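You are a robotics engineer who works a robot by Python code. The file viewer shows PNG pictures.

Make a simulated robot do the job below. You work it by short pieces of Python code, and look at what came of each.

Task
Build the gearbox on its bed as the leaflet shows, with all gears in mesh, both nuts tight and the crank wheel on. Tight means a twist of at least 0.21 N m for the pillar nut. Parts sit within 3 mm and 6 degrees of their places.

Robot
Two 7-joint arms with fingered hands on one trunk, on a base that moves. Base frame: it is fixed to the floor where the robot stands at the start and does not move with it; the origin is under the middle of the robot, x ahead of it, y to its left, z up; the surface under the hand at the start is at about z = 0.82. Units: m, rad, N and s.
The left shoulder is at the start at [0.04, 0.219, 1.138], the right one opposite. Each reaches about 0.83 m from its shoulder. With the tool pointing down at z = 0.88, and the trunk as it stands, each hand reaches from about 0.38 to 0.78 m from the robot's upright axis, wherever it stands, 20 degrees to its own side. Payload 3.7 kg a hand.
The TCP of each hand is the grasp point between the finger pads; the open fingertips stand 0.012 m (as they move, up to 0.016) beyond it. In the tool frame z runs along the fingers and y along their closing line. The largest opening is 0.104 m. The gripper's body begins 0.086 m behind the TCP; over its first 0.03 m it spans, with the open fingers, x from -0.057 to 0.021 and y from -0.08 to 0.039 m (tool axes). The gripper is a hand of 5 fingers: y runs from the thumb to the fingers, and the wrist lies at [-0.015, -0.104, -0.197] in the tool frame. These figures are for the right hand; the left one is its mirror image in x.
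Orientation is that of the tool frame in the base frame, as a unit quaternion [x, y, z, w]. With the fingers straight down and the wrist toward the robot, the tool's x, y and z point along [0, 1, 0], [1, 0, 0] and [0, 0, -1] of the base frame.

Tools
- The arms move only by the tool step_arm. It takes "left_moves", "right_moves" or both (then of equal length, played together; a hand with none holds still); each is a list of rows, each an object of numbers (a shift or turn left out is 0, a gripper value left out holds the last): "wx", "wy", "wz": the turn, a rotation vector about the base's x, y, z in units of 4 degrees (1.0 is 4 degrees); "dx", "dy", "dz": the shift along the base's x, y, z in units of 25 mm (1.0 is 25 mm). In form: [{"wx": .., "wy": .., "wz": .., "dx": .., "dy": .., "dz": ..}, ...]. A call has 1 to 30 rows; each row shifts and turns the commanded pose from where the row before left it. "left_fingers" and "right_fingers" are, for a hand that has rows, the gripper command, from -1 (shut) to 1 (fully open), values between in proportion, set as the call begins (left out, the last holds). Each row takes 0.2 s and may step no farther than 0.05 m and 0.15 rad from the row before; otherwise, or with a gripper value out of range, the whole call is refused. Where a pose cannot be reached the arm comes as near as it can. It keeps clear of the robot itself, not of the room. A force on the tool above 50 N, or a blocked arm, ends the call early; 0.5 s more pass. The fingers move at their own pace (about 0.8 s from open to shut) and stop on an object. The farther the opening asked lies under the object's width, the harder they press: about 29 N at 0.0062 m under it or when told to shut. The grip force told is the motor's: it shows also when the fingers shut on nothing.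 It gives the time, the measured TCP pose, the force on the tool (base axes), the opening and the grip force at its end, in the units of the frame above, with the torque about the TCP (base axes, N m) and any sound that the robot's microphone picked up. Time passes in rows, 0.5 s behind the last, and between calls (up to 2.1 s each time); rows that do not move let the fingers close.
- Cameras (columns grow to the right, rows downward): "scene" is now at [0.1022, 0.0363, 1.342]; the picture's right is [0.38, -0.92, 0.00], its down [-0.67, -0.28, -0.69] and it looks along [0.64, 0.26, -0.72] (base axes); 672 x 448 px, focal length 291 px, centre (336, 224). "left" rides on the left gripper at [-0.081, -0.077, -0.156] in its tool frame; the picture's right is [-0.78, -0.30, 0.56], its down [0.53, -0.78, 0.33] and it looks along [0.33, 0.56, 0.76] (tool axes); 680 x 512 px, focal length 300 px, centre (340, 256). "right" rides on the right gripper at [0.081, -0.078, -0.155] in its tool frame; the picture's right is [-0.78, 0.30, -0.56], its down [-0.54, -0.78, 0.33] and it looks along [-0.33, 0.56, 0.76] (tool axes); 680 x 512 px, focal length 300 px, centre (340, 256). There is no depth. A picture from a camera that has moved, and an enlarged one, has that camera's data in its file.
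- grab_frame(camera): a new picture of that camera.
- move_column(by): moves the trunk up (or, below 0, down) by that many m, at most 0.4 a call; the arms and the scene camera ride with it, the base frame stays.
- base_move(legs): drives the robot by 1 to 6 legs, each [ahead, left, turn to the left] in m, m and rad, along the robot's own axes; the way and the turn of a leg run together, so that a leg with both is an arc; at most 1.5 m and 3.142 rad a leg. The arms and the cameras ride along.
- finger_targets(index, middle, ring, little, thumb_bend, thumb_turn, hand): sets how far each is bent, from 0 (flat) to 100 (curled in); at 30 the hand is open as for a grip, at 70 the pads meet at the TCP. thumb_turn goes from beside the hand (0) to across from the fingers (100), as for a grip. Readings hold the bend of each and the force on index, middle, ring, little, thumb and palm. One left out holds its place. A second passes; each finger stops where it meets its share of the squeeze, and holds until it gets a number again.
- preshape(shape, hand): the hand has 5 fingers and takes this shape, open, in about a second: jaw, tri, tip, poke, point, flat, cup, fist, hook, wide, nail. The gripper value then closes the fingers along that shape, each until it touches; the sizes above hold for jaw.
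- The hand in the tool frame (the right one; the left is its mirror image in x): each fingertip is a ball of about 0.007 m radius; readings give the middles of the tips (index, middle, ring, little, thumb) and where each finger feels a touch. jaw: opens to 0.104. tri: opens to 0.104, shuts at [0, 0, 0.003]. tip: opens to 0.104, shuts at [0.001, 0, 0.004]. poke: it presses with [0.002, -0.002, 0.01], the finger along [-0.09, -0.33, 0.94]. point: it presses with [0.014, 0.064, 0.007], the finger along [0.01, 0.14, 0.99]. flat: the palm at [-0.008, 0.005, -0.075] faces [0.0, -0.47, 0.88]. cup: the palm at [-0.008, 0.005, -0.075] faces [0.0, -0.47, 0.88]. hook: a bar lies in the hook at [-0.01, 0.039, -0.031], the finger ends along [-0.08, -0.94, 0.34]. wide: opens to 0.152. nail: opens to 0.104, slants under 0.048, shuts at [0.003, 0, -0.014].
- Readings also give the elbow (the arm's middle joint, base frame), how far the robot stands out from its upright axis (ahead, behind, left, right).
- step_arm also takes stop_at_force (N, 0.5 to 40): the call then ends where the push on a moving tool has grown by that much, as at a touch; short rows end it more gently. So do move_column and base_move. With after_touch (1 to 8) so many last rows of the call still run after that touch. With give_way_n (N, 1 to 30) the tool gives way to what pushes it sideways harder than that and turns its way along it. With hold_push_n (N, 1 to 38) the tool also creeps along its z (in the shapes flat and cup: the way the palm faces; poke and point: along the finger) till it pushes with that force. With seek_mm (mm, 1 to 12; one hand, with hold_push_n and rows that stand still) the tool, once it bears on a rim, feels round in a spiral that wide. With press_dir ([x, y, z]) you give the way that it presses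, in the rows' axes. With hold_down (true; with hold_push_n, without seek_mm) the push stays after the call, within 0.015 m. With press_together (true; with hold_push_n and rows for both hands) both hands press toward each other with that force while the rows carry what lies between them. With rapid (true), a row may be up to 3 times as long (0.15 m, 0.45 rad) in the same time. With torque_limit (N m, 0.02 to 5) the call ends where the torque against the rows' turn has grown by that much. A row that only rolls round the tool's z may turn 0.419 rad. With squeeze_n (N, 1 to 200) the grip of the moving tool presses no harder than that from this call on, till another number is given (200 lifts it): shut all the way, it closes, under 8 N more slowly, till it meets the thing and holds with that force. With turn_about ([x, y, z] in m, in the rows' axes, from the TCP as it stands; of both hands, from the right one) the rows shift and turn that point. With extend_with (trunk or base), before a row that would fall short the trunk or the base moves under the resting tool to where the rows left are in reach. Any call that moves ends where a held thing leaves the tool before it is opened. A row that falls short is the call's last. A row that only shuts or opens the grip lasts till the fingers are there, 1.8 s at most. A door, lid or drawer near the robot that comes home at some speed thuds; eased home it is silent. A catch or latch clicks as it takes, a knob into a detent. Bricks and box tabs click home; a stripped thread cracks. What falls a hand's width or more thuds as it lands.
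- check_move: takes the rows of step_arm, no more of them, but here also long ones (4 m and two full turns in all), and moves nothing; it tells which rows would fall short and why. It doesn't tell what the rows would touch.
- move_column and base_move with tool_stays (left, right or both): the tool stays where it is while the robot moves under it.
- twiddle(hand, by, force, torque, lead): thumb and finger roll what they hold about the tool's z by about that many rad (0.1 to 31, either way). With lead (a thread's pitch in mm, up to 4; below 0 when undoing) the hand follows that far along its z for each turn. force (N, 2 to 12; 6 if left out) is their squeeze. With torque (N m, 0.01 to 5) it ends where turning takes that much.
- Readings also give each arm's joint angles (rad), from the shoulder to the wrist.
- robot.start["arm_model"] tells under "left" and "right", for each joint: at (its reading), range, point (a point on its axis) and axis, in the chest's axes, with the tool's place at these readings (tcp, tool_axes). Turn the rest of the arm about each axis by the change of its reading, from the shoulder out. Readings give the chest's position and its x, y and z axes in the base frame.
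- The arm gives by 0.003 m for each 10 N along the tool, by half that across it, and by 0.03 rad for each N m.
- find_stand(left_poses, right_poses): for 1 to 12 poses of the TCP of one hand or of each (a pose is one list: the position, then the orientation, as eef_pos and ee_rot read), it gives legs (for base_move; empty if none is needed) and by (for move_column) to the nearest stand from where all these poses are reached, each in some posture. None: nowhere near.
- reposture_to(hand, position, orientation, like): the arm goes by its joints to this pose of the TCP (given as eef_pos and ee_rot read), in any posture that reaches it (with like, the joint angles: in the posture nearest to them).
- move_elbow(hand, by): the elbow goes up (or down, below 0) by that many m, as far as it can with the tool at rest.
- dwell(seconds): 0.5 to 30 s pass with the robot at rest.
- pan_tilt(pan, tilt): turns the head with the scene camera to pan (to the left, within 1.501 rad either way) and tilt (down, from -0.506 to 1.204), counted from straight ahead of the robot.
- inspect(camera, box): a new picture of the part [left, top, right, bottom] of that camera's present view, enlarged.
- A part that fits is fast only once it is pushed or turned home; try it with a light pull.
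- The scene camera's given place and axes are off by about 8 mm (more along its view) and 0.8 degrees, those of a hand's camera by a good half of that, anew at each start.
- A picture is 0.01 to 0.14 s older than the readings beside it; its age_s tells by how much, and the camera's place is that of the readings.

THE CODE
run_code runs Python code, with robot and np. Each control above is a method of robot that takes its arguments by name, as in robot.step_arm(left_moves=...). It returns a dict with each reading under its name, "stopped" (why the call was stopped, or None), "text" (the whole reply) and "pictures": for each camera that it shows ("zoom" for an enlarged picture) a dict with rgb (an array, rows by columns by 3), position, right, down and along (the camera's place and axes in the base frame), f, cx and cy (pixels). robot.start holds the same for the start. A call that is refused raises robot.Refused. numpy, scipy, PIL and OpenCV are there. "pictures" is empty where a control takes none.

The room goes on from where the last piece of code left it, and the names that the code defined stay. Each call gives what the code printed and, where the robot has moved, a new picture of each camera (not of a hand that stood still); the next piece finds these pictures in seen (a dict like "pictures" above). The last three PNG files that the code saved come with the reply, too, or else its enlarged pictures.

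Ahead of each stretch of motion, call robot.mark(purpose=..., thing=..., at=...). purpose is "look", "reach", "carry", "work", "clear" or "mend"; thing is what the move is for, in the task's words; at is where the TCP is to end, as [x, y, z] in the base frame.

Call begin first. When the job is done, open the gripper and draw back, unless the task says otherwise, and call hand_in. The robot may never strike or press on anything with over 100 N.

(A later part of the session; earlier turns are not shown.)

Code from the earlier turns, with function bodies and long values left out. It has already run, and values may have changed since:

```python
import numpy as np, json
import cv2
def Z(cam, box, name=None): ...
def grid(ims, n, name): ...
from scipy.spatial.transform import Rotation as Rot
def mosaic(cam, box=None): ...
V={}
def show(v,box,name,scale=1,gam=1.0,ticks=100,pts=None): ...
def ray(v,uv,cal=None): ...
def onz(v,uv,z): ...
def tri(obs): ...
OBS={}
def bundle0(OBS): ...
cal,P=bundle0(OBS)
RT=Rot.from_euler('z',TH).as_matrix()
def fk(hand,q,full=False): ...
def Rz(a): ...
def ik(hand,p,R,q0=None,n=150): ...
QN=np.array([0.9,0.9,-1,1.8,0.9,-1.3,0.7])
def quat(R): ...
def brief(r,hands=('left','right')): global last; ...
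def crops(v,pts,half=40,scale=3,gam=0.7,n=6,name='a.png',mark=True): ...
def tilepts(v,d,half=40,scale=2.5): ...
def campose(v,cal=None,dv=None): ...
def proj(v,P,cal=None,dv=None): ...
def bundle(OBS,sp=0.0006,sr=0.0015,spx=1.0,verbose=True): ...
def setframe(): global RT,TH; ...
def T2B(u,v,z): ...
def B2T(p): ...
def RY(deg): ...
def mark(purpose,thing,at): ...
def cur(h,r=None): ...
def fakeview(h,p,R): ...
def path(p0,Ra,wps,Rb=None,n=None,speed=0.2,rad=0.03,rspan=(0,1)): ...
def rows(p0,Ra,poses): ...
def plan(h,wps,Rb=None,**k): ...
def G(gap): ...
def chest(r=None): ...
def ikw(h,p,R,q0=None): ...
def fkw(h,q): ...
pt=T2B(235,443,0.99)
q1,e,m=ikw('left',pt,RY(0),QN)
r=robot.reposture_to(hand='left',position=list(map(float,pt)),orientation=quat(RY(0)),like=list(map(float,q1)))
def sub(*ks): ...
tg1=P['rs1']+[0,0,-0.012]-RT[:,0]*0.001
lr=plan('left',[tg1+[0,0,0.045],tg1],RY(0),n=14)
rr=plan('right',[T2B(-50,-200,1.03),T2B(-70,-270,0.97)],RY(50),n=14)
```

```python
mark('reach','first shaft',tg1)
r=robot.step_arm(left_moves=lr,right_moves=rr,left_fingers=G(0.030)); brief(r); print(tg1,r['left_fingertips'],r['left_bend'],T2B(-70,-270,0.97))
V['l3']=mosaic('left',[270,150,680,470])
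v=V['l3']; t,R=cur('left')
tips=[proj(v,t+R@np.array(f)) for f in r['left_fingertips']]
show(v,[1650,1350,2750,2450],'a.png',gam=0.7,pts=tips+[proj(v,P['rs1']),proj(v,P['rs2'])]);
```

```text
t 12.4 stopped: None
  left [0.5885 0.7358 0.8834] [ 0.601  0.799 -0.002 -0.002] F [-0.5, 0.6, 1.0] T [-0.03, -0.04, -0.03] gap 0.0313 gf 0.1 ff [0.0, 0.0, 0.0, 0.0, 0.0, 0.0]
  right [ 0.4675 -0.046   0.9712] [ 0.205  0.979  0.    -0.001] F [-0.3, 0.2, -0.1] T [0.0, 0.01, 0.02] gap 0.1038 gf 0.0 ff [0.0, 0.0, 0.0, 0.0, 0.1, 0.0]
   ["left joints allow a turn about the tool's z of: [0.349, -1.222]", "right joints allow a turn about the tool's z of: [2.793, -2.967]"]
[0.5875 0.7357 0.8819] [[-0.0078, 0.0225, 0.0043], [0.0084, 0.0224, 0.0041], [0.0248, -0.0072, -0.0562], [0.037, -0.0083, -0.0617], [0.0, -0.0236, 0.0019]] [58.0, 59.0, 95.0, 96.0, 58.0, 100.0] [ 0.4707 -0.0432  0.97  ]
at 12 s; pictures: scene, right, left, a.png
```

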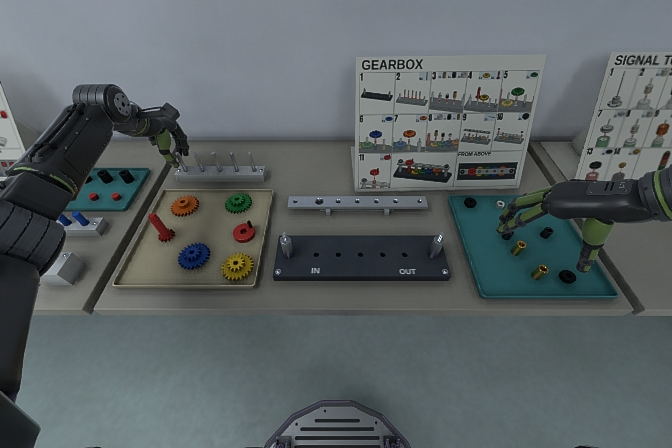

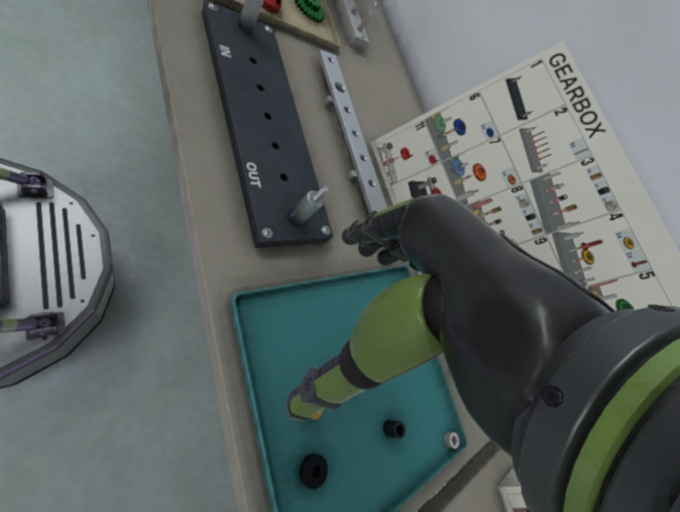

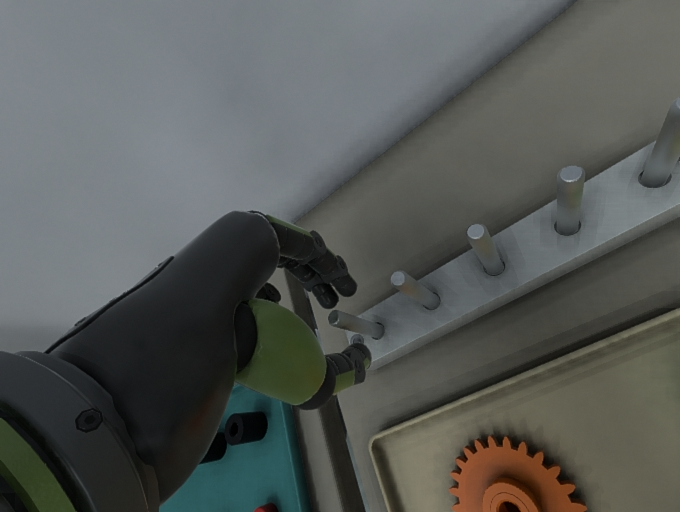

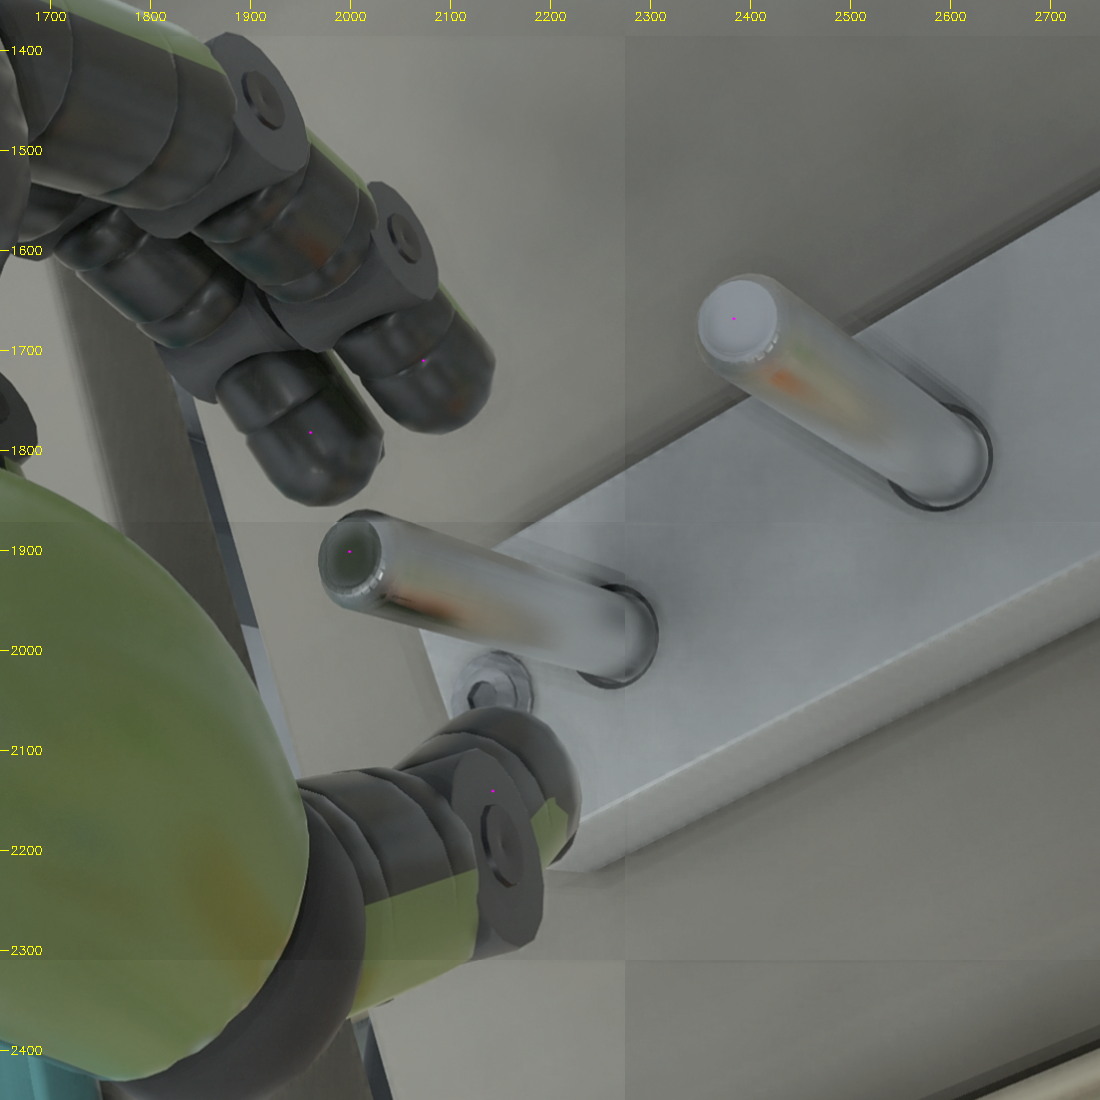

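```python
r=robot.step_arm(left_moves=[{}],left_fingers=-1,squeeze_n=20); brief(r,['left']); print(r['left_fingertips'],r['left_bend'])
V['l4']=mosaic('left',[290,240,470,390])
v=V['l4']; t,R=cur('left')
tips=[proj(v,t+R@np.array(f)) for f in r['left_fingertips']]
show(v,[1750,1500,2750,2300],'a.png',gam=0.7,pts=tips+[proj(v,P['rs1']),proj(v,P['rs2'])]);
```

```text
t 14.1 stopped: None
  left [0.5889 0.7356 0.8831] [ 0.601  0.799 -0.002 -0.002] F [0.6, -0.2, 0.3] T [0.0, -0.01, 0.0] gap 0.0046 gf 14.9 ff [5.7, 2.7, 0.1, 0.0, 6.3, 0.1]
   ['left_mean force: [0.07, 0.11, 0.09]', 'left_touch: [[-0.0054, 0.0046, 0.0039], [0.0046, 0.0011, 0.0017], -, -, [-0.0001, -0.0041, 0.0021]]', 'right_mean force: [-0.15, 0.09, -0.15]', "left joints allow a turn about the tool's z of: [0.349, -1.222]"]
[[-0.0097, 0.0062, 0.0045], [0.0087, 0.0022, 0.0018], [0.0252, -0.0072, -0.057], [0.0373, -0.0082, -0.0632], [-0.0005, -0.0106, 0.0023]] [70.0, 72.0, 96.0, 97.0, 66.0, 100.0]
at 14 s; pictures: scene, left, a.png
```

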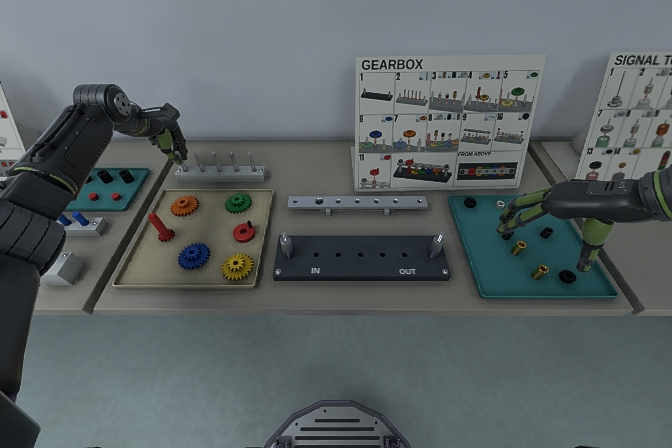

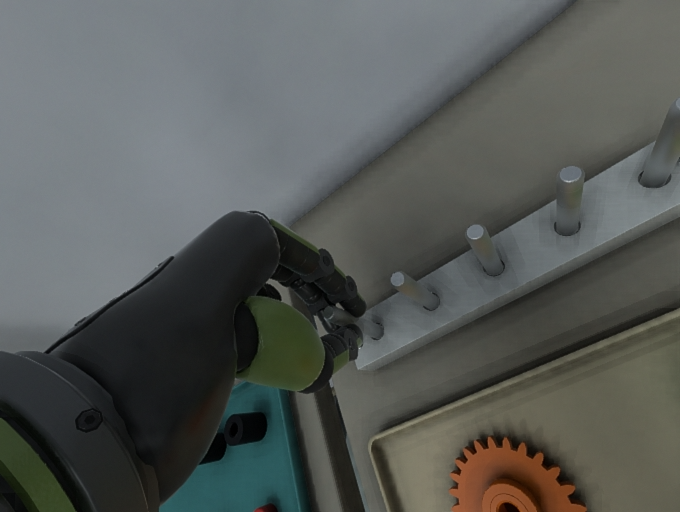

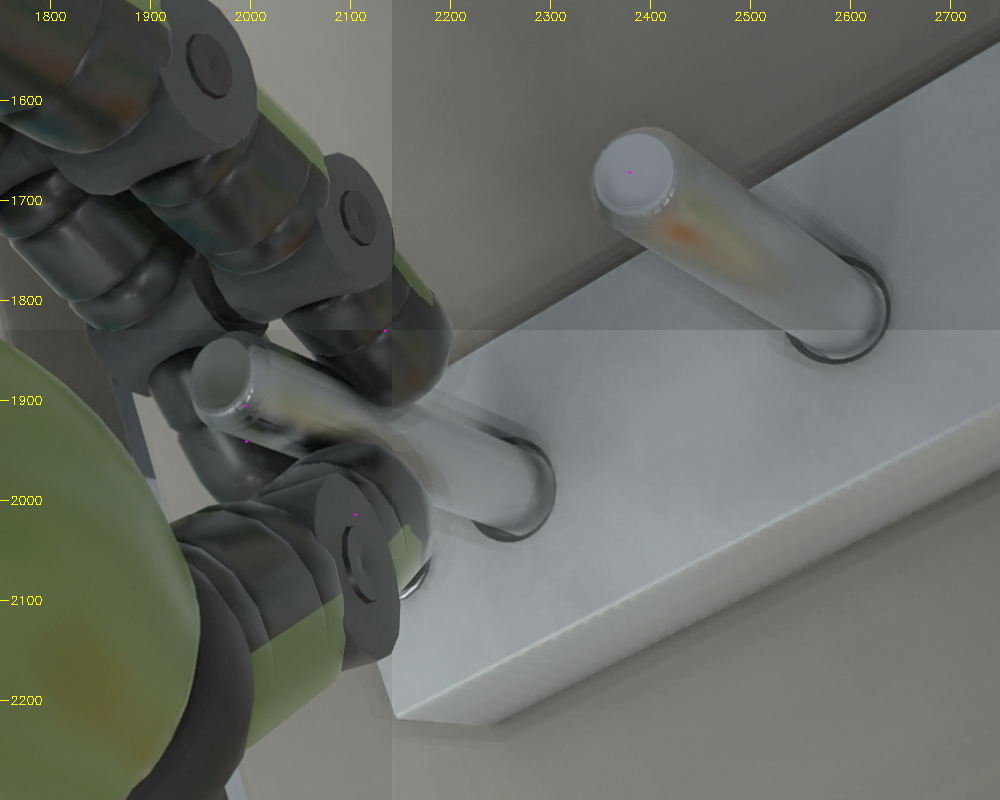

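```python
t,R=cur('left')
hov=P['h5']+[0,0,0.085]
mark('carry','first shaft to bed hole 5',P['h5']+[0,0,0.05])
p1=path(t,R,[t+[0,0,0.028]],n=5)
p1=[(t+[0,0,z],R) for z in (0.003,0.008,0.015,0.024,0.035)]
p2=path(p1[-1][0],R,[t+[0,0,0.085],hov+[0,0,0.045],hov],RY(-30),n=22,rad=0.06,rspan=(0.08,0.9))
lr=rows(t,R,p1+p2)
c=robot.check_move(left_moves=lr); print(c['text'])
if 'every row is in reach' in c['text']:
    r=robot.step_arm(left_moves=lr); brief(r); print(hov,r['left_fingertips'],r['left_joint angles'])
```

```text
every row is in reach
left fingertips at the last pose, as now bent (base frame): [[0.49, 0.138, 0.914], [0.491, 0.157, 0.916], [0.486, 0.174, 0.975], [0.487, 0.186, 0.981], [0.477, 0.151, 0.916]]
t 17.4 stopped: stopped in row 15 (left hand): the held thing left the tool; the commanded pose is now the measured one
  left [0.5579 0.5695 0.966 ] [0.658 0.753 0.004 0.001] F [0.2, 0.6, 0.8] T [-0.03, -0.01, -0.02] gap 0.0003 gf 20.3 ff [0.1, 0.0, 0.1, 0.0, 0.0, 0.0]
  right [ 0.4679 -0.0455  0.9715] [ 0.205  0.979  0.    -0.001] F [0.3, 0.3, 1.0] T [0.0, 0.0, -0.02] gap 0.1038 gf 0.1 ff [0.0, 0.1, 0.0, 0.1, 0.0, 0.0]
   ["left joints allow a turn about the tool's z of: [1.396, -2.094]", 'stopped in row 15 (left hand): the held thing left the tool; the commanded pose is now the measured one']
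[0.4882 0.148  0.9184] [[-0.007, -0.002, 0.0021], [0.0092, -0.0038, 0.0015], [0.0252, -0.0046, -0.0642], [0.0356, -0.0064, -0.0694], [-0.0005, -0.0009, 0.0017]] [1.26, 0.745, -0.99, 1.482, 1.005, -1.319, 0.459]
at 18 s; pictures: scene, left
```

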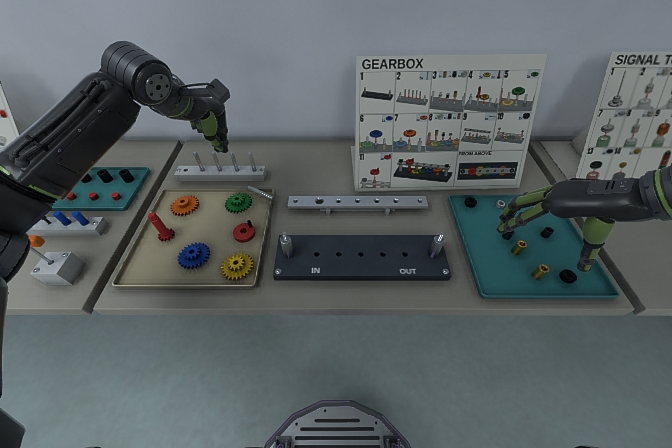

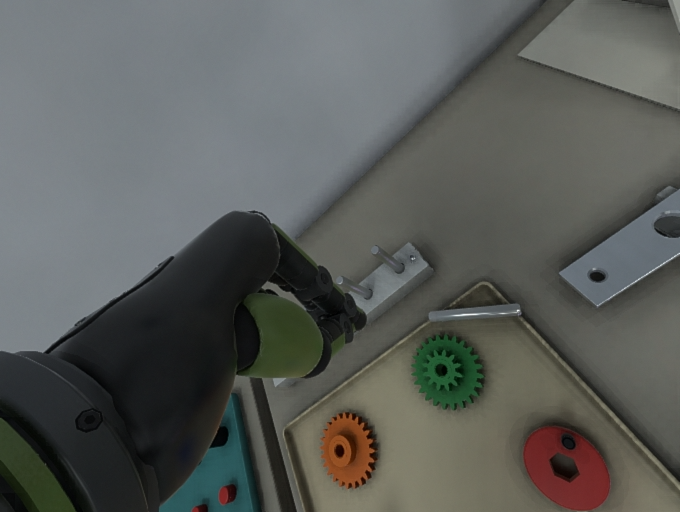

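```python
V['l5']=mosaic('left',[320,220,680,512])
V['s2']=mosaic('scene',[105,135,330,300])
V['r2']=mosaic('right',[190,0,480,512])
show(V['l5'],[2100,1400,3750,2700],'a.png',gam=0.7,scale=0.8)
show(V['s2'],[650,850,1900,1780],'b.png',gam=0.7,pts=[proj(V['s2'],P[k]) for k in ('green','orange','yellow','Blue','crank','rs2','rs3','rs4','rs5')]);
```

```text
at 18 s; pictures: a.png, b.png
```

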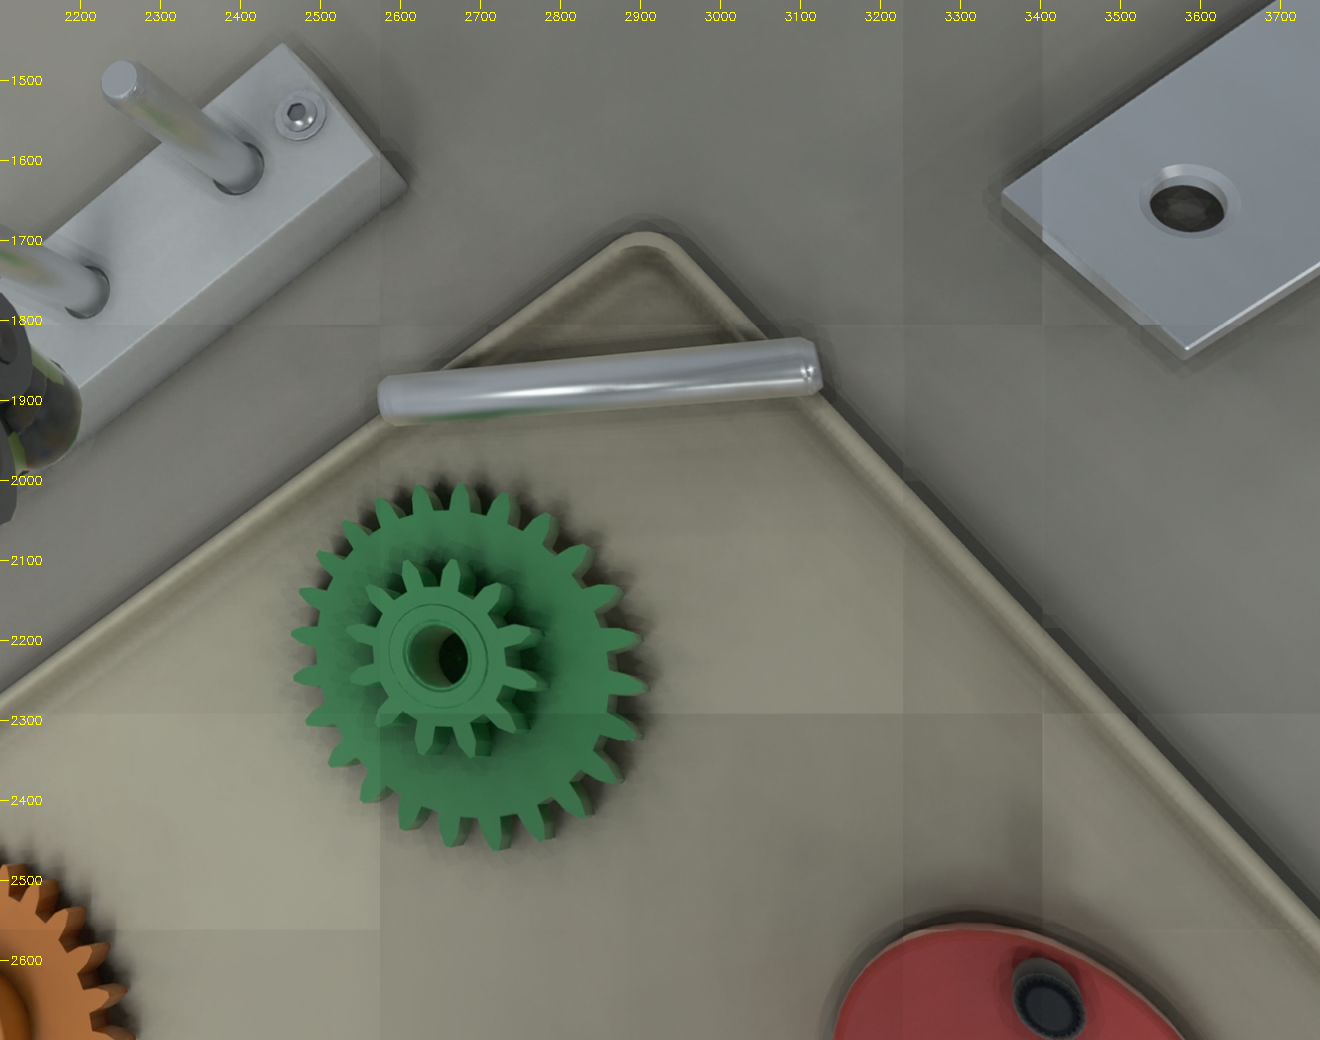

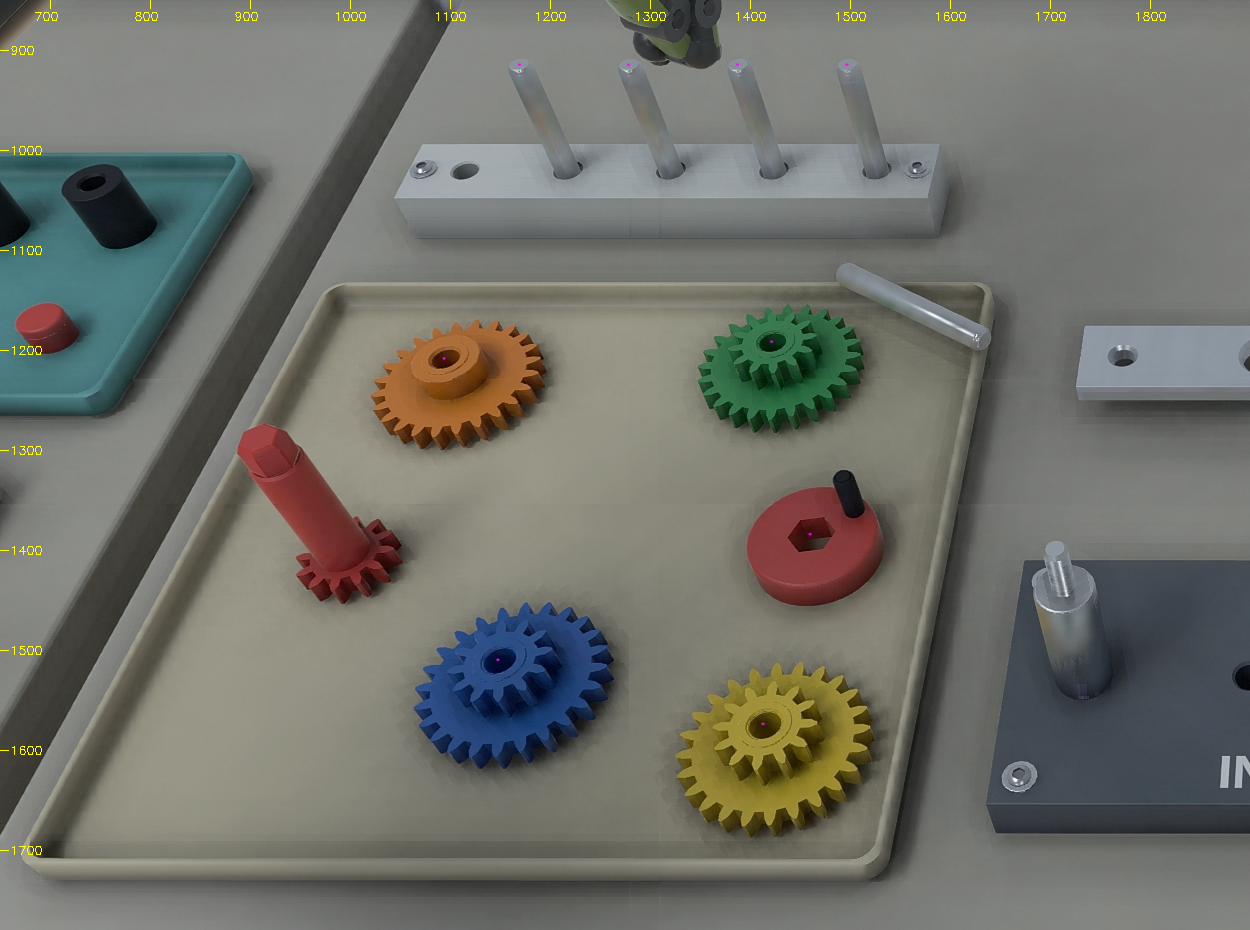

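```python
crops(V['r2'],sub('h1','h2','h3','h4','h5','sfl','sfr','sbr','tR','b0','b1','b2','b3','b4','b5','kB','whiteB','nutB'),half=50,scale=2,n=6,name='a.png')
crops(V['l5'],sub('rs5','rscrew','green','orange','b0','crank','chandle'),half=100,scale=1.5,n=4,name='b.png')
crops(V['l3'],sub('rs1','rs2','rs3','rs4'),half=100,scale=1.5,n=4,name='c.png')
```

```text
at 18 s; pictures: a.png, b.png, c.png
```

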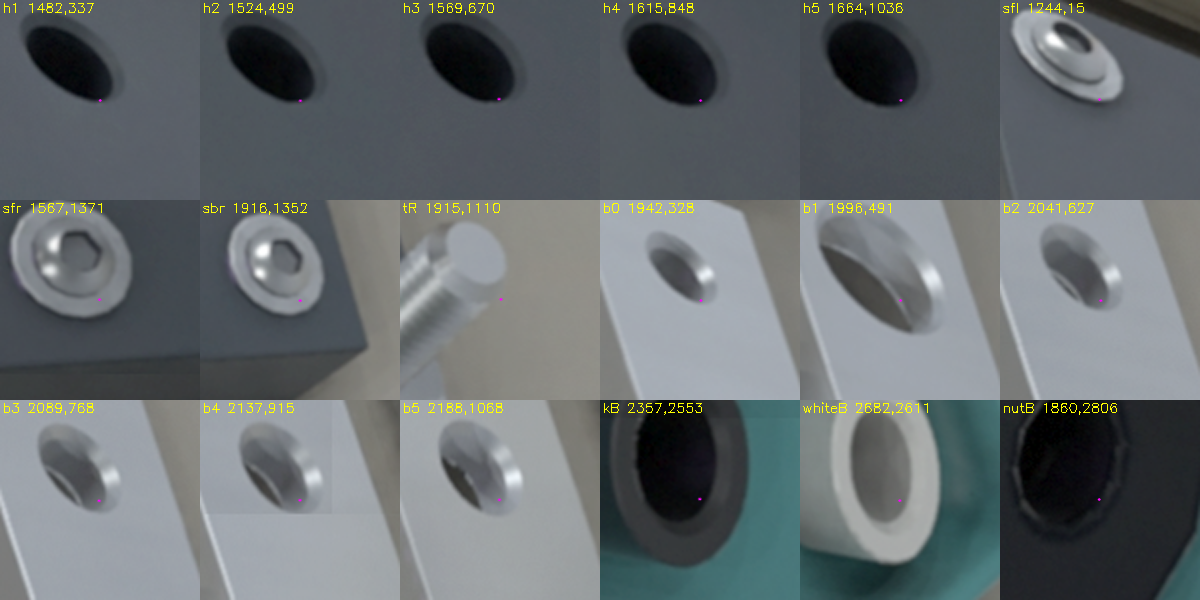

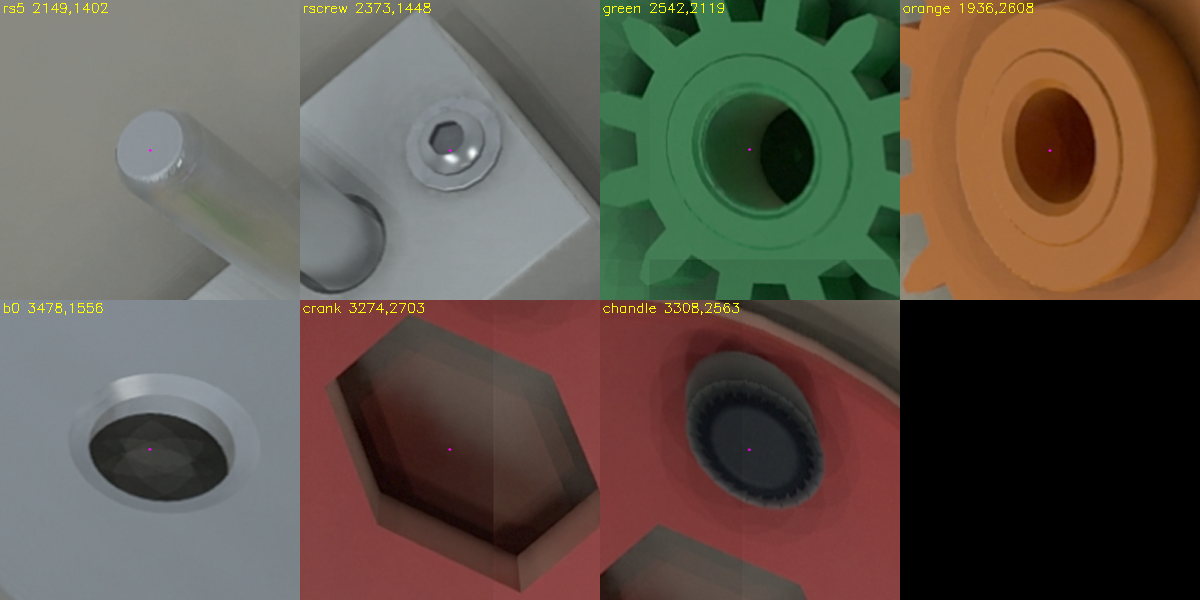

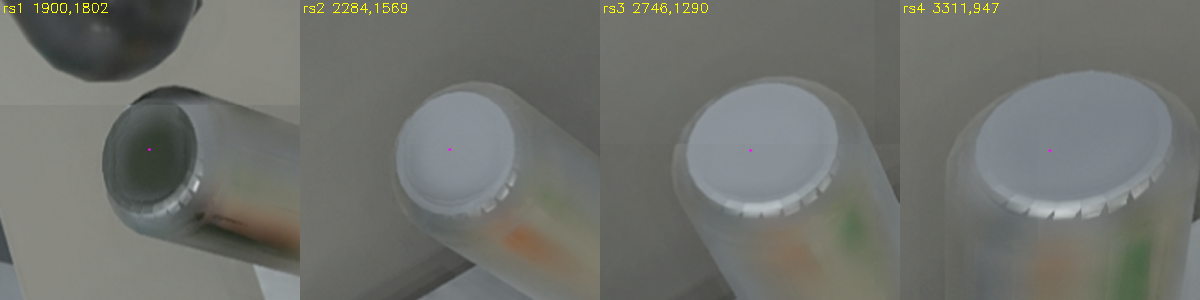

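```python
OBS['r2']=tilepts(V['r2'],dict(h1=(73,59),h2=(274,59),h3=(474,58),h4=(675,60),h5=(876,60),sfl=(1068,55),sfr=(71,258),sbr=(277,264),tR=(476,254),b0=(681,267),b2=(1081,266),b3=(80,468),b4=(281,467),b5=(481,468),kB=(680,459),whiteB=(884,463),nutB=(1072,461)),half=50,scale=2)
OBS['l5']=tilepts(V['l5'],dict(rs5=(152,145),rscrew=(453,143),green=(757,150),orange=(1050,147),b0=(164,443),crank=(465,454),chandle=(757,449)),half=100,scale=1.5)
OBS['l3']=tilepts(V['l3'],dict(rs1=(150,153),rs2=(456,149),rs3=(763,143),rs4=(1073,136)),half=100,scale=1.5)
P.update(bundle(OBS)); setframe()
for k in P: print(k,P[k],B2T(P[k]))
ea=tri([('l5',(2576,1899)),('s2',(1494,1121))]); eb=tri([('l5',(3122,1856)),('s2',(1633,1190))])
print(B2T(ea),B2T(eb),np.linalg.norm(ea-eb),proj(V['l5'],np.array([ea,eb])),proj(V['s2'],np.array([ea,eb])))
```

```text
scene [-5.6378  0.297   4.9656 -1.5988  2.1072 -8.8104] sd [1.7327 1.5386 1.526  1.0905 1.7467 2.0092]
left [-0.0635  3.6235 -1.1613 -0.0407 -4.5817  1.5365] sd [1.5655 1.5088 1.4146 1.4768 1.2884 1.9242]
right [-1.8703  3.2932  2.3999 -0.5776  1.9937 -1.2612] sd [1.4077 1.3839 1.4177 1.4332 1.0739 1.9225]
s0 [-0.2  0.2 -0.4 -0.1  0.   0.1] rms 0.51 worst rscrew [0.5112 1.4349]
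l0 [ 0.2  0.1 -0.2  0.3 -0.4 -0. ] rms 0.95 worst rs5 [-3.2349 -3.7016]
r0 [ 0.   0.6  0.8 -0.1 -0.1  0.1] rms 0.55 worst tR [ 0.4534 -2.057 ]
s1 [ 0.2 -0.   0.2  0.  -0.  -0.1] rms 0.41 worst tR [1.6174 0.7166]
l1 [-0.2 -0.7  0.6  0.6  0.2  0.1] rms 0.61 worst green [-0.5982 -1.2524]
r1 [ 0.5 -0.5  0.1  0.   0.3  0.2] rms 0.60 worst b1 [2.4025 0.5852]
l2 [-1.2 -0.3 -0.3 -0.8 -0.2  0.6] rms 0.49 worst rscrew [ 0.2173 -1.4908]
r2 [-0.1 -0.5 -1.3  0.2 -0.1 -0.3] rms 0.28 worst tR [-0.8502 -0.2207]
l5 [ 0.5  0.6  0.8 -0.1  0.1 -0.2] rms 0.40 worst chandle [ 0.6638 -0.1039]
l3 [ 0.4  0.2 -0.9  0.1  0.2 -0.4] rms 0.16 worst rs1 [ 0.0709 -0.2767]
TH 16.066078663629202 h3 [0.4599 0.2346 0.8357]
Blue [0.3668 0.5709 0.8394] [  3.53 348.94 839.42]
b0 [0.5627 0.4182 0.838 ] [149.57 147.98 838.01]
b1 [0.5785 0.3635 0.838 ] [149.56  91.07 838.01]
b2 [0.5911 0.3197 0.838 ] [149.58  45.49 838.03]
b3 [0.6039 0.2762 0.838 ] [149.8    0.07 838.03]
b4 [0.6164 0.2326 0.838 ] [149.78 -45.28 838.03]
b5 [0.6291 0.1889 0.838 ] [149.86 -90.73 838.03]
b6 [0.6448 0.1343 0.838 ] [ 149.86 -147.58  838.02]
chandle [0.4657 0.4877 0.8514] [ 75.57 241.6  851.44]
crank [0.4508 0.498  0.8321] [ 64.13 255.63 832.05]
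goldA [ 0.5677 -0.0796  0.8494] [  16.63 -331.77  849.42]
goldB [ 0.5179 -0.1139  0.8494] [ -40.78 -350.91  849.41]
green [0.5298 0.5544 0.8393] [155.66 287.98 839.33]
h1 [0.4349 0.3221 0.8356] [  0.14  90.99 835.65]
h2 [0.4474 0.2784 0.8357] [  0.03  45.5  835.66]
h3 [0.4599 0.2346 0.8357] [  0.     0.   835.67]
h4 [0.4725 0.1909 0.8357] [ -0.01 -45.46 835.65]
h5 [0.4851 0.1473 0.8357] [ -0.03 -90.9  835.68]
kA [ 0.6053 -0.0635  0.8394] [  57.17 -326.7   839.41]
kB [ 0.6333 -0.1457  0.8394] [  61.35 -413.5   839.42]
nutA [0.6823 0.0155 0.8348] [ 152.98 -272.14  834.84]
nutB [ 0.5269 -0.168   0.8348] [ -47.12 -405.48  834.84]
rs5 [0.6358 0.5606 0.8957] [259.17 264.57 895.69]
rscrew [0.6404 0.5435 0.8411] [258.94 246.9  841.09]
sbr [0.5441 0.0873 0.8368] [  40.1  -164.84  836.8 ]
sfl [0.3759 0.3821 0.8368] [-40.   164.98 836.81]
sfr [0.4672 0.0652 0.8368] [ -39.97 -164.85  836.83]
tL [0.4188 0.3766 0.9075] [ -0.21 147.79 907.5 ]
tR [0.5008 0.0926 0.9075] [  -0.07 -147.8   907.51]
whiteA [ 0.6995 -0.0543  0.8301] [ 150.18 -343.98  830.06]
yellow [0.3692 0.4708 0.8391] [-21.8  252.09 839.07]
orange [0.4856 0.6744 0.8396] [146.38 415.52 839.59]
whiteB [ 0.7371 -0.1704  0.8301] [ 154.29 -465.9   830.07]
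rs2 [0.5986 0.6902 0.8957] [259.29 399.39 895.72]
rs3 [0.611  0.647  0.8957] [259.23 354.46 895.71]
rs4 [0.6234 0.6039 0.8957] [259.28 309.56 895.73]
rs1 [0.5861 0.7334 0.8957] [259.26 444.35 895.73]
[201.05 269.46 834.89] [160.67 205.04 835.5 ] 0.0760328644706111 [[2577.1703 1897.2075]
 [3121.2597 1857.5459]] [[1493.1711 1121.188 ]
 [1633.5406 1189.7587]]
at 18 s; pictures: none, as the robot has not moved
```

```python
def RYT(yaw,tilt):  # tilt>0: wrist toward +x of the upright tool (left), fingers point right-down
    return RY(yaw)@Rot.from_euler('y',-np.radians(tilt)).as_matrix()
print(RT.T@RYT(0,30))
sd_=(ea-eb)/np.linalg.norm(ea-eb); sT=RT.T@sd_; yawS=np.degrees(np.arctan2(sT[1],sT[0]))-90; print('yaw',yawS)
gp=eb+sd_*0.024
q=np.array(last['left_joint angles'])
for b in (0,-15,-25,-35):
    print(b,ikw('left',gp,RYT(yawS,b),q))
for h in ('h5','h3'):
  for yaw in (-30,-15,0,15):
    for g in (55,65):
        qq,e,m=ikw('left',P[h]+[0,0,0.04],RYT(yaw,g),q); p,R,pts=fkw('left',qq)
        print(h,yaw,g,np.round(qq,2),round(e,1),round(m,2),'wrist',B2T(pts[5]),'elbow',B2T(pts[3]))
def topdown(v,z,c,half=0.05,res=0.0001,gam=0.7):
    n=int(2*half/res); a=(np.arange(n)+0.5)*res-half
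    U,W=np.meshgrid(-a,-a,indexing='ij')   # up = +u, left = +v
    Pw=np.stack([U,W,np.zeros_like(U)],-1)@RT.T+np.array([c[0],c[1],z])
    uv=proj(v,Pw).astype(np.float32)-0.5
    im=cv2.remap(v['rgb'],uv[...,0],uv[...,1],cv2.INTER_LINEAR)
    return (255*(im/255.)**gam).astype(np.uint8)
c=T2B(180,235,0.83)
grid([topdown(V['l5'],0.829,c,0.05,0.000167),topdown(V['s2'],0.829,c,0.05,0.000167)],2,'a.png')
```

```text
[[ 0.     1.    -0.   ]
 [ 0.866 -0.    -0.5  ]
 [-0.5    0.    -0.866]]
yaw -32.07836722057755
0 (array([ 1.0817,  0.6681, -1.1142,  1.3891,  1.134 , -0.9837,  0.0678]), np.float64(2.3006040301239674e-05), np.float64(1.0234672972872274))
-15 (array([ 1.0842,  0.655 , -1.184 ,  1.5313,  0.79  , -1.0489,  0.2356]), np.float64(0.0007204628022759092), np.float64(0.9582088951532808))
-25 (array([ 1.0599,  0.6245, -1.2056,  1.5965,  0.5657, -1.1303,  0.2942]), np.float64(0.00036288989025844105), np.float64(0.8768579511857939))
-35 (array([ 1.0502,  0.5914, -1.2631,  1.6369,  0.3634, -1.208 ,  0.3397]), np.float64(0.0010036437321884256), np.float64(0.7991474503625755))
h5 -30 55 [ 0.83  0.34 -1.11  1.65  1.28 -0.71  0.73] 0.0 0.75 wrist [ -5.4  108.76 976.54] elbow [-159.55  355.53  938.39]
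h5 -30 65 [ 0.73  0.33 -1.02  1.58  1.51 -0.66  0.52] 0.0 0.73 wrist [  2.06 121.69 945.46] elbow [-178.04  351.66  917.29]
h5 -15 55 [ 0.72  0.35 -1.08  1.83  0.71 -0.74  1.28] 0.0 0.68 wrist [-56.89 100.58 976.54] elbow [-183.23  358.21  915.09]
h5 -15 65 [ 0.63  0.37 -1.04  1.78  0.85 -0.55  1.18] 0.0 0.73 wrist [-53.03 115.   945.44] elbow [-202.86  363.27  900.45]
h5 0 55 [ 0.65  0.32 -1.13  1.95  0.24 -0.91  1.73] 0.0 0.56 wrist [-104.5    79.36  976.53] elbow [-197.21  346.64  898.59]
h5 0 65 [ 0.44  0.28 -0.96  1.92  0.26 -0.71  1.59] 0.0 0.59 wrist [-104.5    94.28  945.44] elbow [-246.9   337.39  863.38]
h5 15 55 [ 0.61  0.23 -1.19  2.   -0.1  -1.17  2.02] 0.0 0.52 wrist [-145.     46.53  976.53] elbow [-205.46  318.52  884.46]
h5 15 65 [ 0.44  0.24 -1.09  1.98 -0.22 -0.93  2.04] 0.0 0.53 wrist [-148.86   60.95  945.44] elbow [-249.87  322.32  858.29]
h3 -30 55 [ 0.71  0.55 -0.94  1.75  1.46 -0.8   0.52] 0.0 0.76 wrist [ -5.38 199.66 976.53] elbow [-198.6   416.48  934.49]
h3 -30 65 [ 0.63  0.52 -0.87  1.67  1.68 -0.77  0.35] 0.0 0.84 wrist [  2.09 212.59 945.45] elbow [-213.03  410.23  917.57]
h3 -15 55 [ 0.66  0.61 -1.    1.95  0.96 -0.67  1.1 ] 0.0 0.57 wrist [-56.86 191.48 976.53] elbow [-216.37  433.79  932.32]
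h3 -15 65 [ 0.58  0.62 -0.95  1.88  1.19 -0.51  0.91] 0.0 0.63 wrist [-53.   205.89 945.44] elbow [-234.37  435.11  919.44]
h3 0 55 [ 0.57  0.58 -1.    2.09  0.41 -0.81  1.61] 0.0 0.42 wrist [-104.47  170.25  976.52] elbow [-234.26  425.48  912.3 ]
h3 0 65 [ 0.41  0.56 -0.88  2.04  0.48 -0.6   1.52] 0.0 0.47 wrist [-104.47  185.18  945.43] elbow [-269.39  421.27  889.07]
h3 15 55 [ 0.5   0.49 -1.05  2.18  0.02 -1.06  1.93] 0.0 0.34 wrist [-144.97  137.43  976.52] elbow [-243.    400.44  890.92]
h3 15 65 [ 0.35  0.5  -0.96  2.14 -0.08 -0.82  1.99] 0.0 0.37 wrist [-148.83  151.85  945.43] elbow [-281.06  403.83  873.77]
at 18 s; pictures: a.png
```

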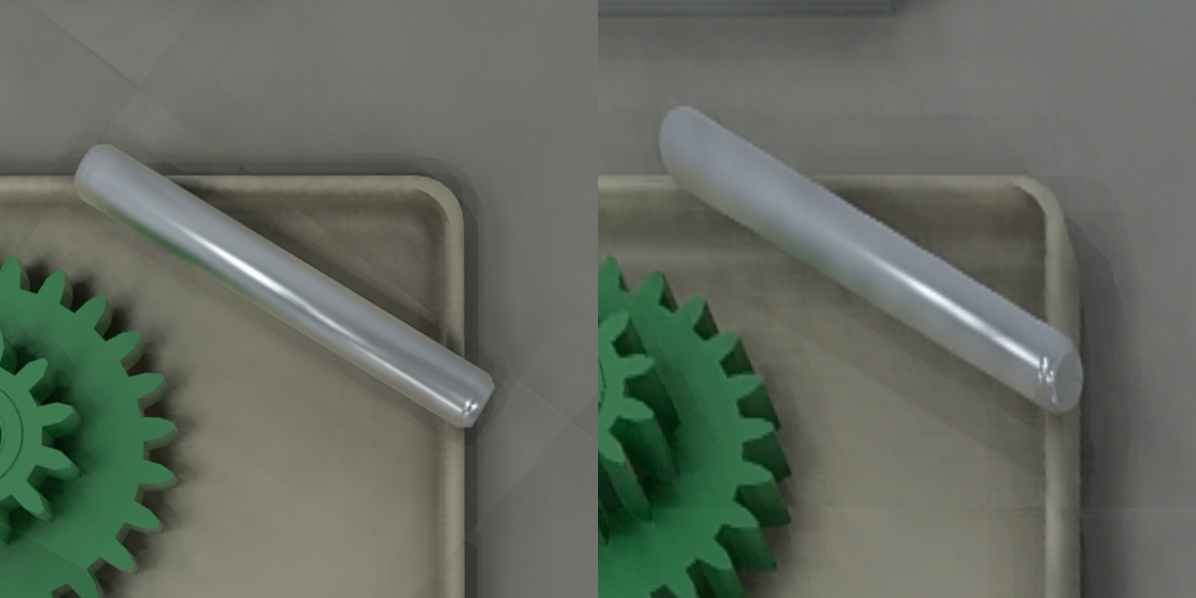

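```python
mark('mend','dropped shaft',gp)
r=robot.preshape(shape='tip',hand='left'); brief(r,['left']); print(r['left_fingertips'],r['left_bend'])
Rg=RYT(yawS,-25)
ball=np.array([-0.001,0,0.003])
tg=gp-Rg@ball
pre=tg+[0,0,0.022]
lr=plan('left',[tg+[0,0,0.075],pre],Rg,n=10,rad=0.05,rspan=(0,0.85))
print(robot.check_move(left_moves=lr)['text'])
```

```text
t 18.4 stopped: None
  left [0.5579 0.5698 0.9665] [0.657 0.754 0.004 0.001] F [-0.2, 0.5, 0.1] T [0.0, 0.0, -0.01] gap 0.0926 gf 0.2 ff [0.0, 0.0, 0.1, 0.0, 0.0, 0.0]
   []
[[-0.0004, 0.0552, 0.0021], [0.0093, -0.0047, -0.045], [0.0253, -0.0069, -0.0564], [0.0362, -0.0085, -0.0633], [0.0011, -0.0526, 0.0038]] [33.0, 92.0, 96.0, 97.0, 33.0, 98.0]
every row is in reach
left fingertips at the last pose, as now bent (base frame): [[0.621, 0.483, 0.858], [0.557, 0.488, 0.906], [0.557, 0.499, 0.921], [0.558, 0.507, 0.931], [0.508, 0.515, 0.858]]
at 19 s; pictures: scene, left
```

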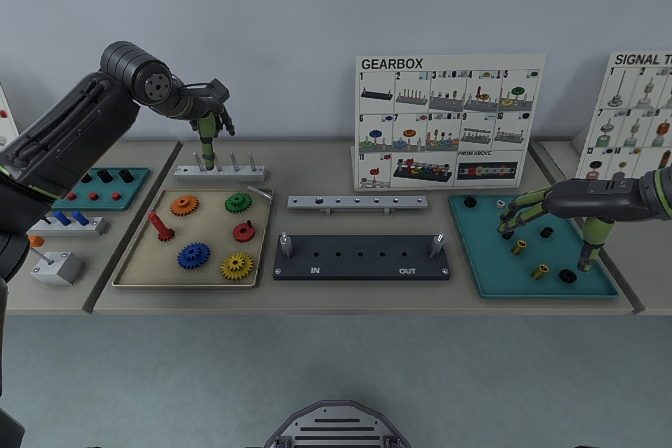

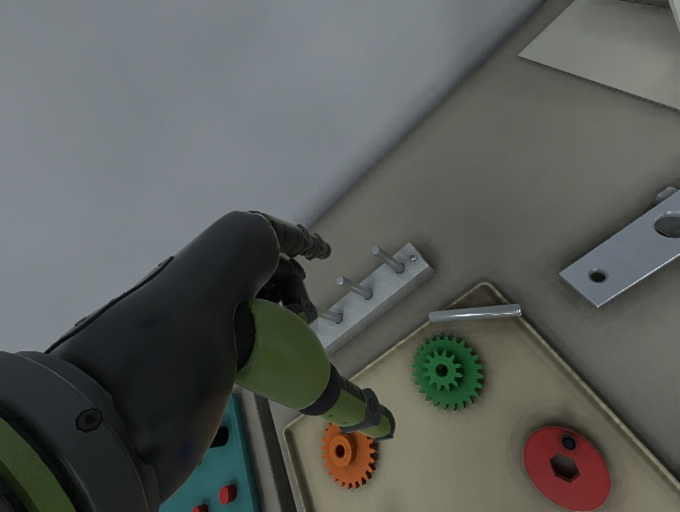

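```python
r=robot.step_arm(left_moves=lr,left_fingers=G(0.022)); brief(r,['left']); print(pre,r['left_fingertips'],r['left_bend'])
V['l6']=mosaic('left',[250,200,560,480]); V['s3']=mosaic('scene',[200,130,340,280])
def tipsw(h,r=None):
    r=last if r is None else r
    t,R=cur(h,r); return np.array([t+R@np.array(f) for f in r[h+'_fingertips']])
tw=tipsw('left'); print([B2T(x) for x in tw[[0,4]]],B2T(gp))
for nm,f,bx in (('l6','a.png',[1500,1300,3000,2700]),('s3','b.png',[1200,780,2040,1680])):
    v=V[nm]; show(v,bx,f,gam=0.7,scale=0.8 if nm=='l6' else 1,pts=list(proj(v,np.array([tw[0],tw[4],ea,eb,gp,P['green'],P['b0'],P['tL']]))))
```

```text
t 21.2 stopped: None
  left [0.5635 0.497  0.8615] [ 0.779  0.587  0.174 -0.132] F [-0.1, 0.2, -0.3] T [-0.03, 0.02, 0.02] gap 0.0195 gf 0.1 ff [0.0, 0.0, 0.1, 0.0, 0.0, 0.1]
   ["left joints allow a turn about the tool's z of: [1.92, -2.618]"]
[0.5641 0.4988 0.8605] [[0.0001, 0.0181, 0.0042], [0.0093, -0.0039, -0.0471], [0.025, -0.0067, -0.0552], [0.0358, -0.0079, -0.061], [-0.0002, -0.0197, 0.0037]] [61.0, 93.0, 95.0, 96.0, 62.0, 100.0]
[array([188.45, 215.45, 857.72]), array([156.16, 235.1 , 858.1 ])] [173.42 225.37 835.31]
at 21 s; pictures: scene, left, a.png, b.png
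```

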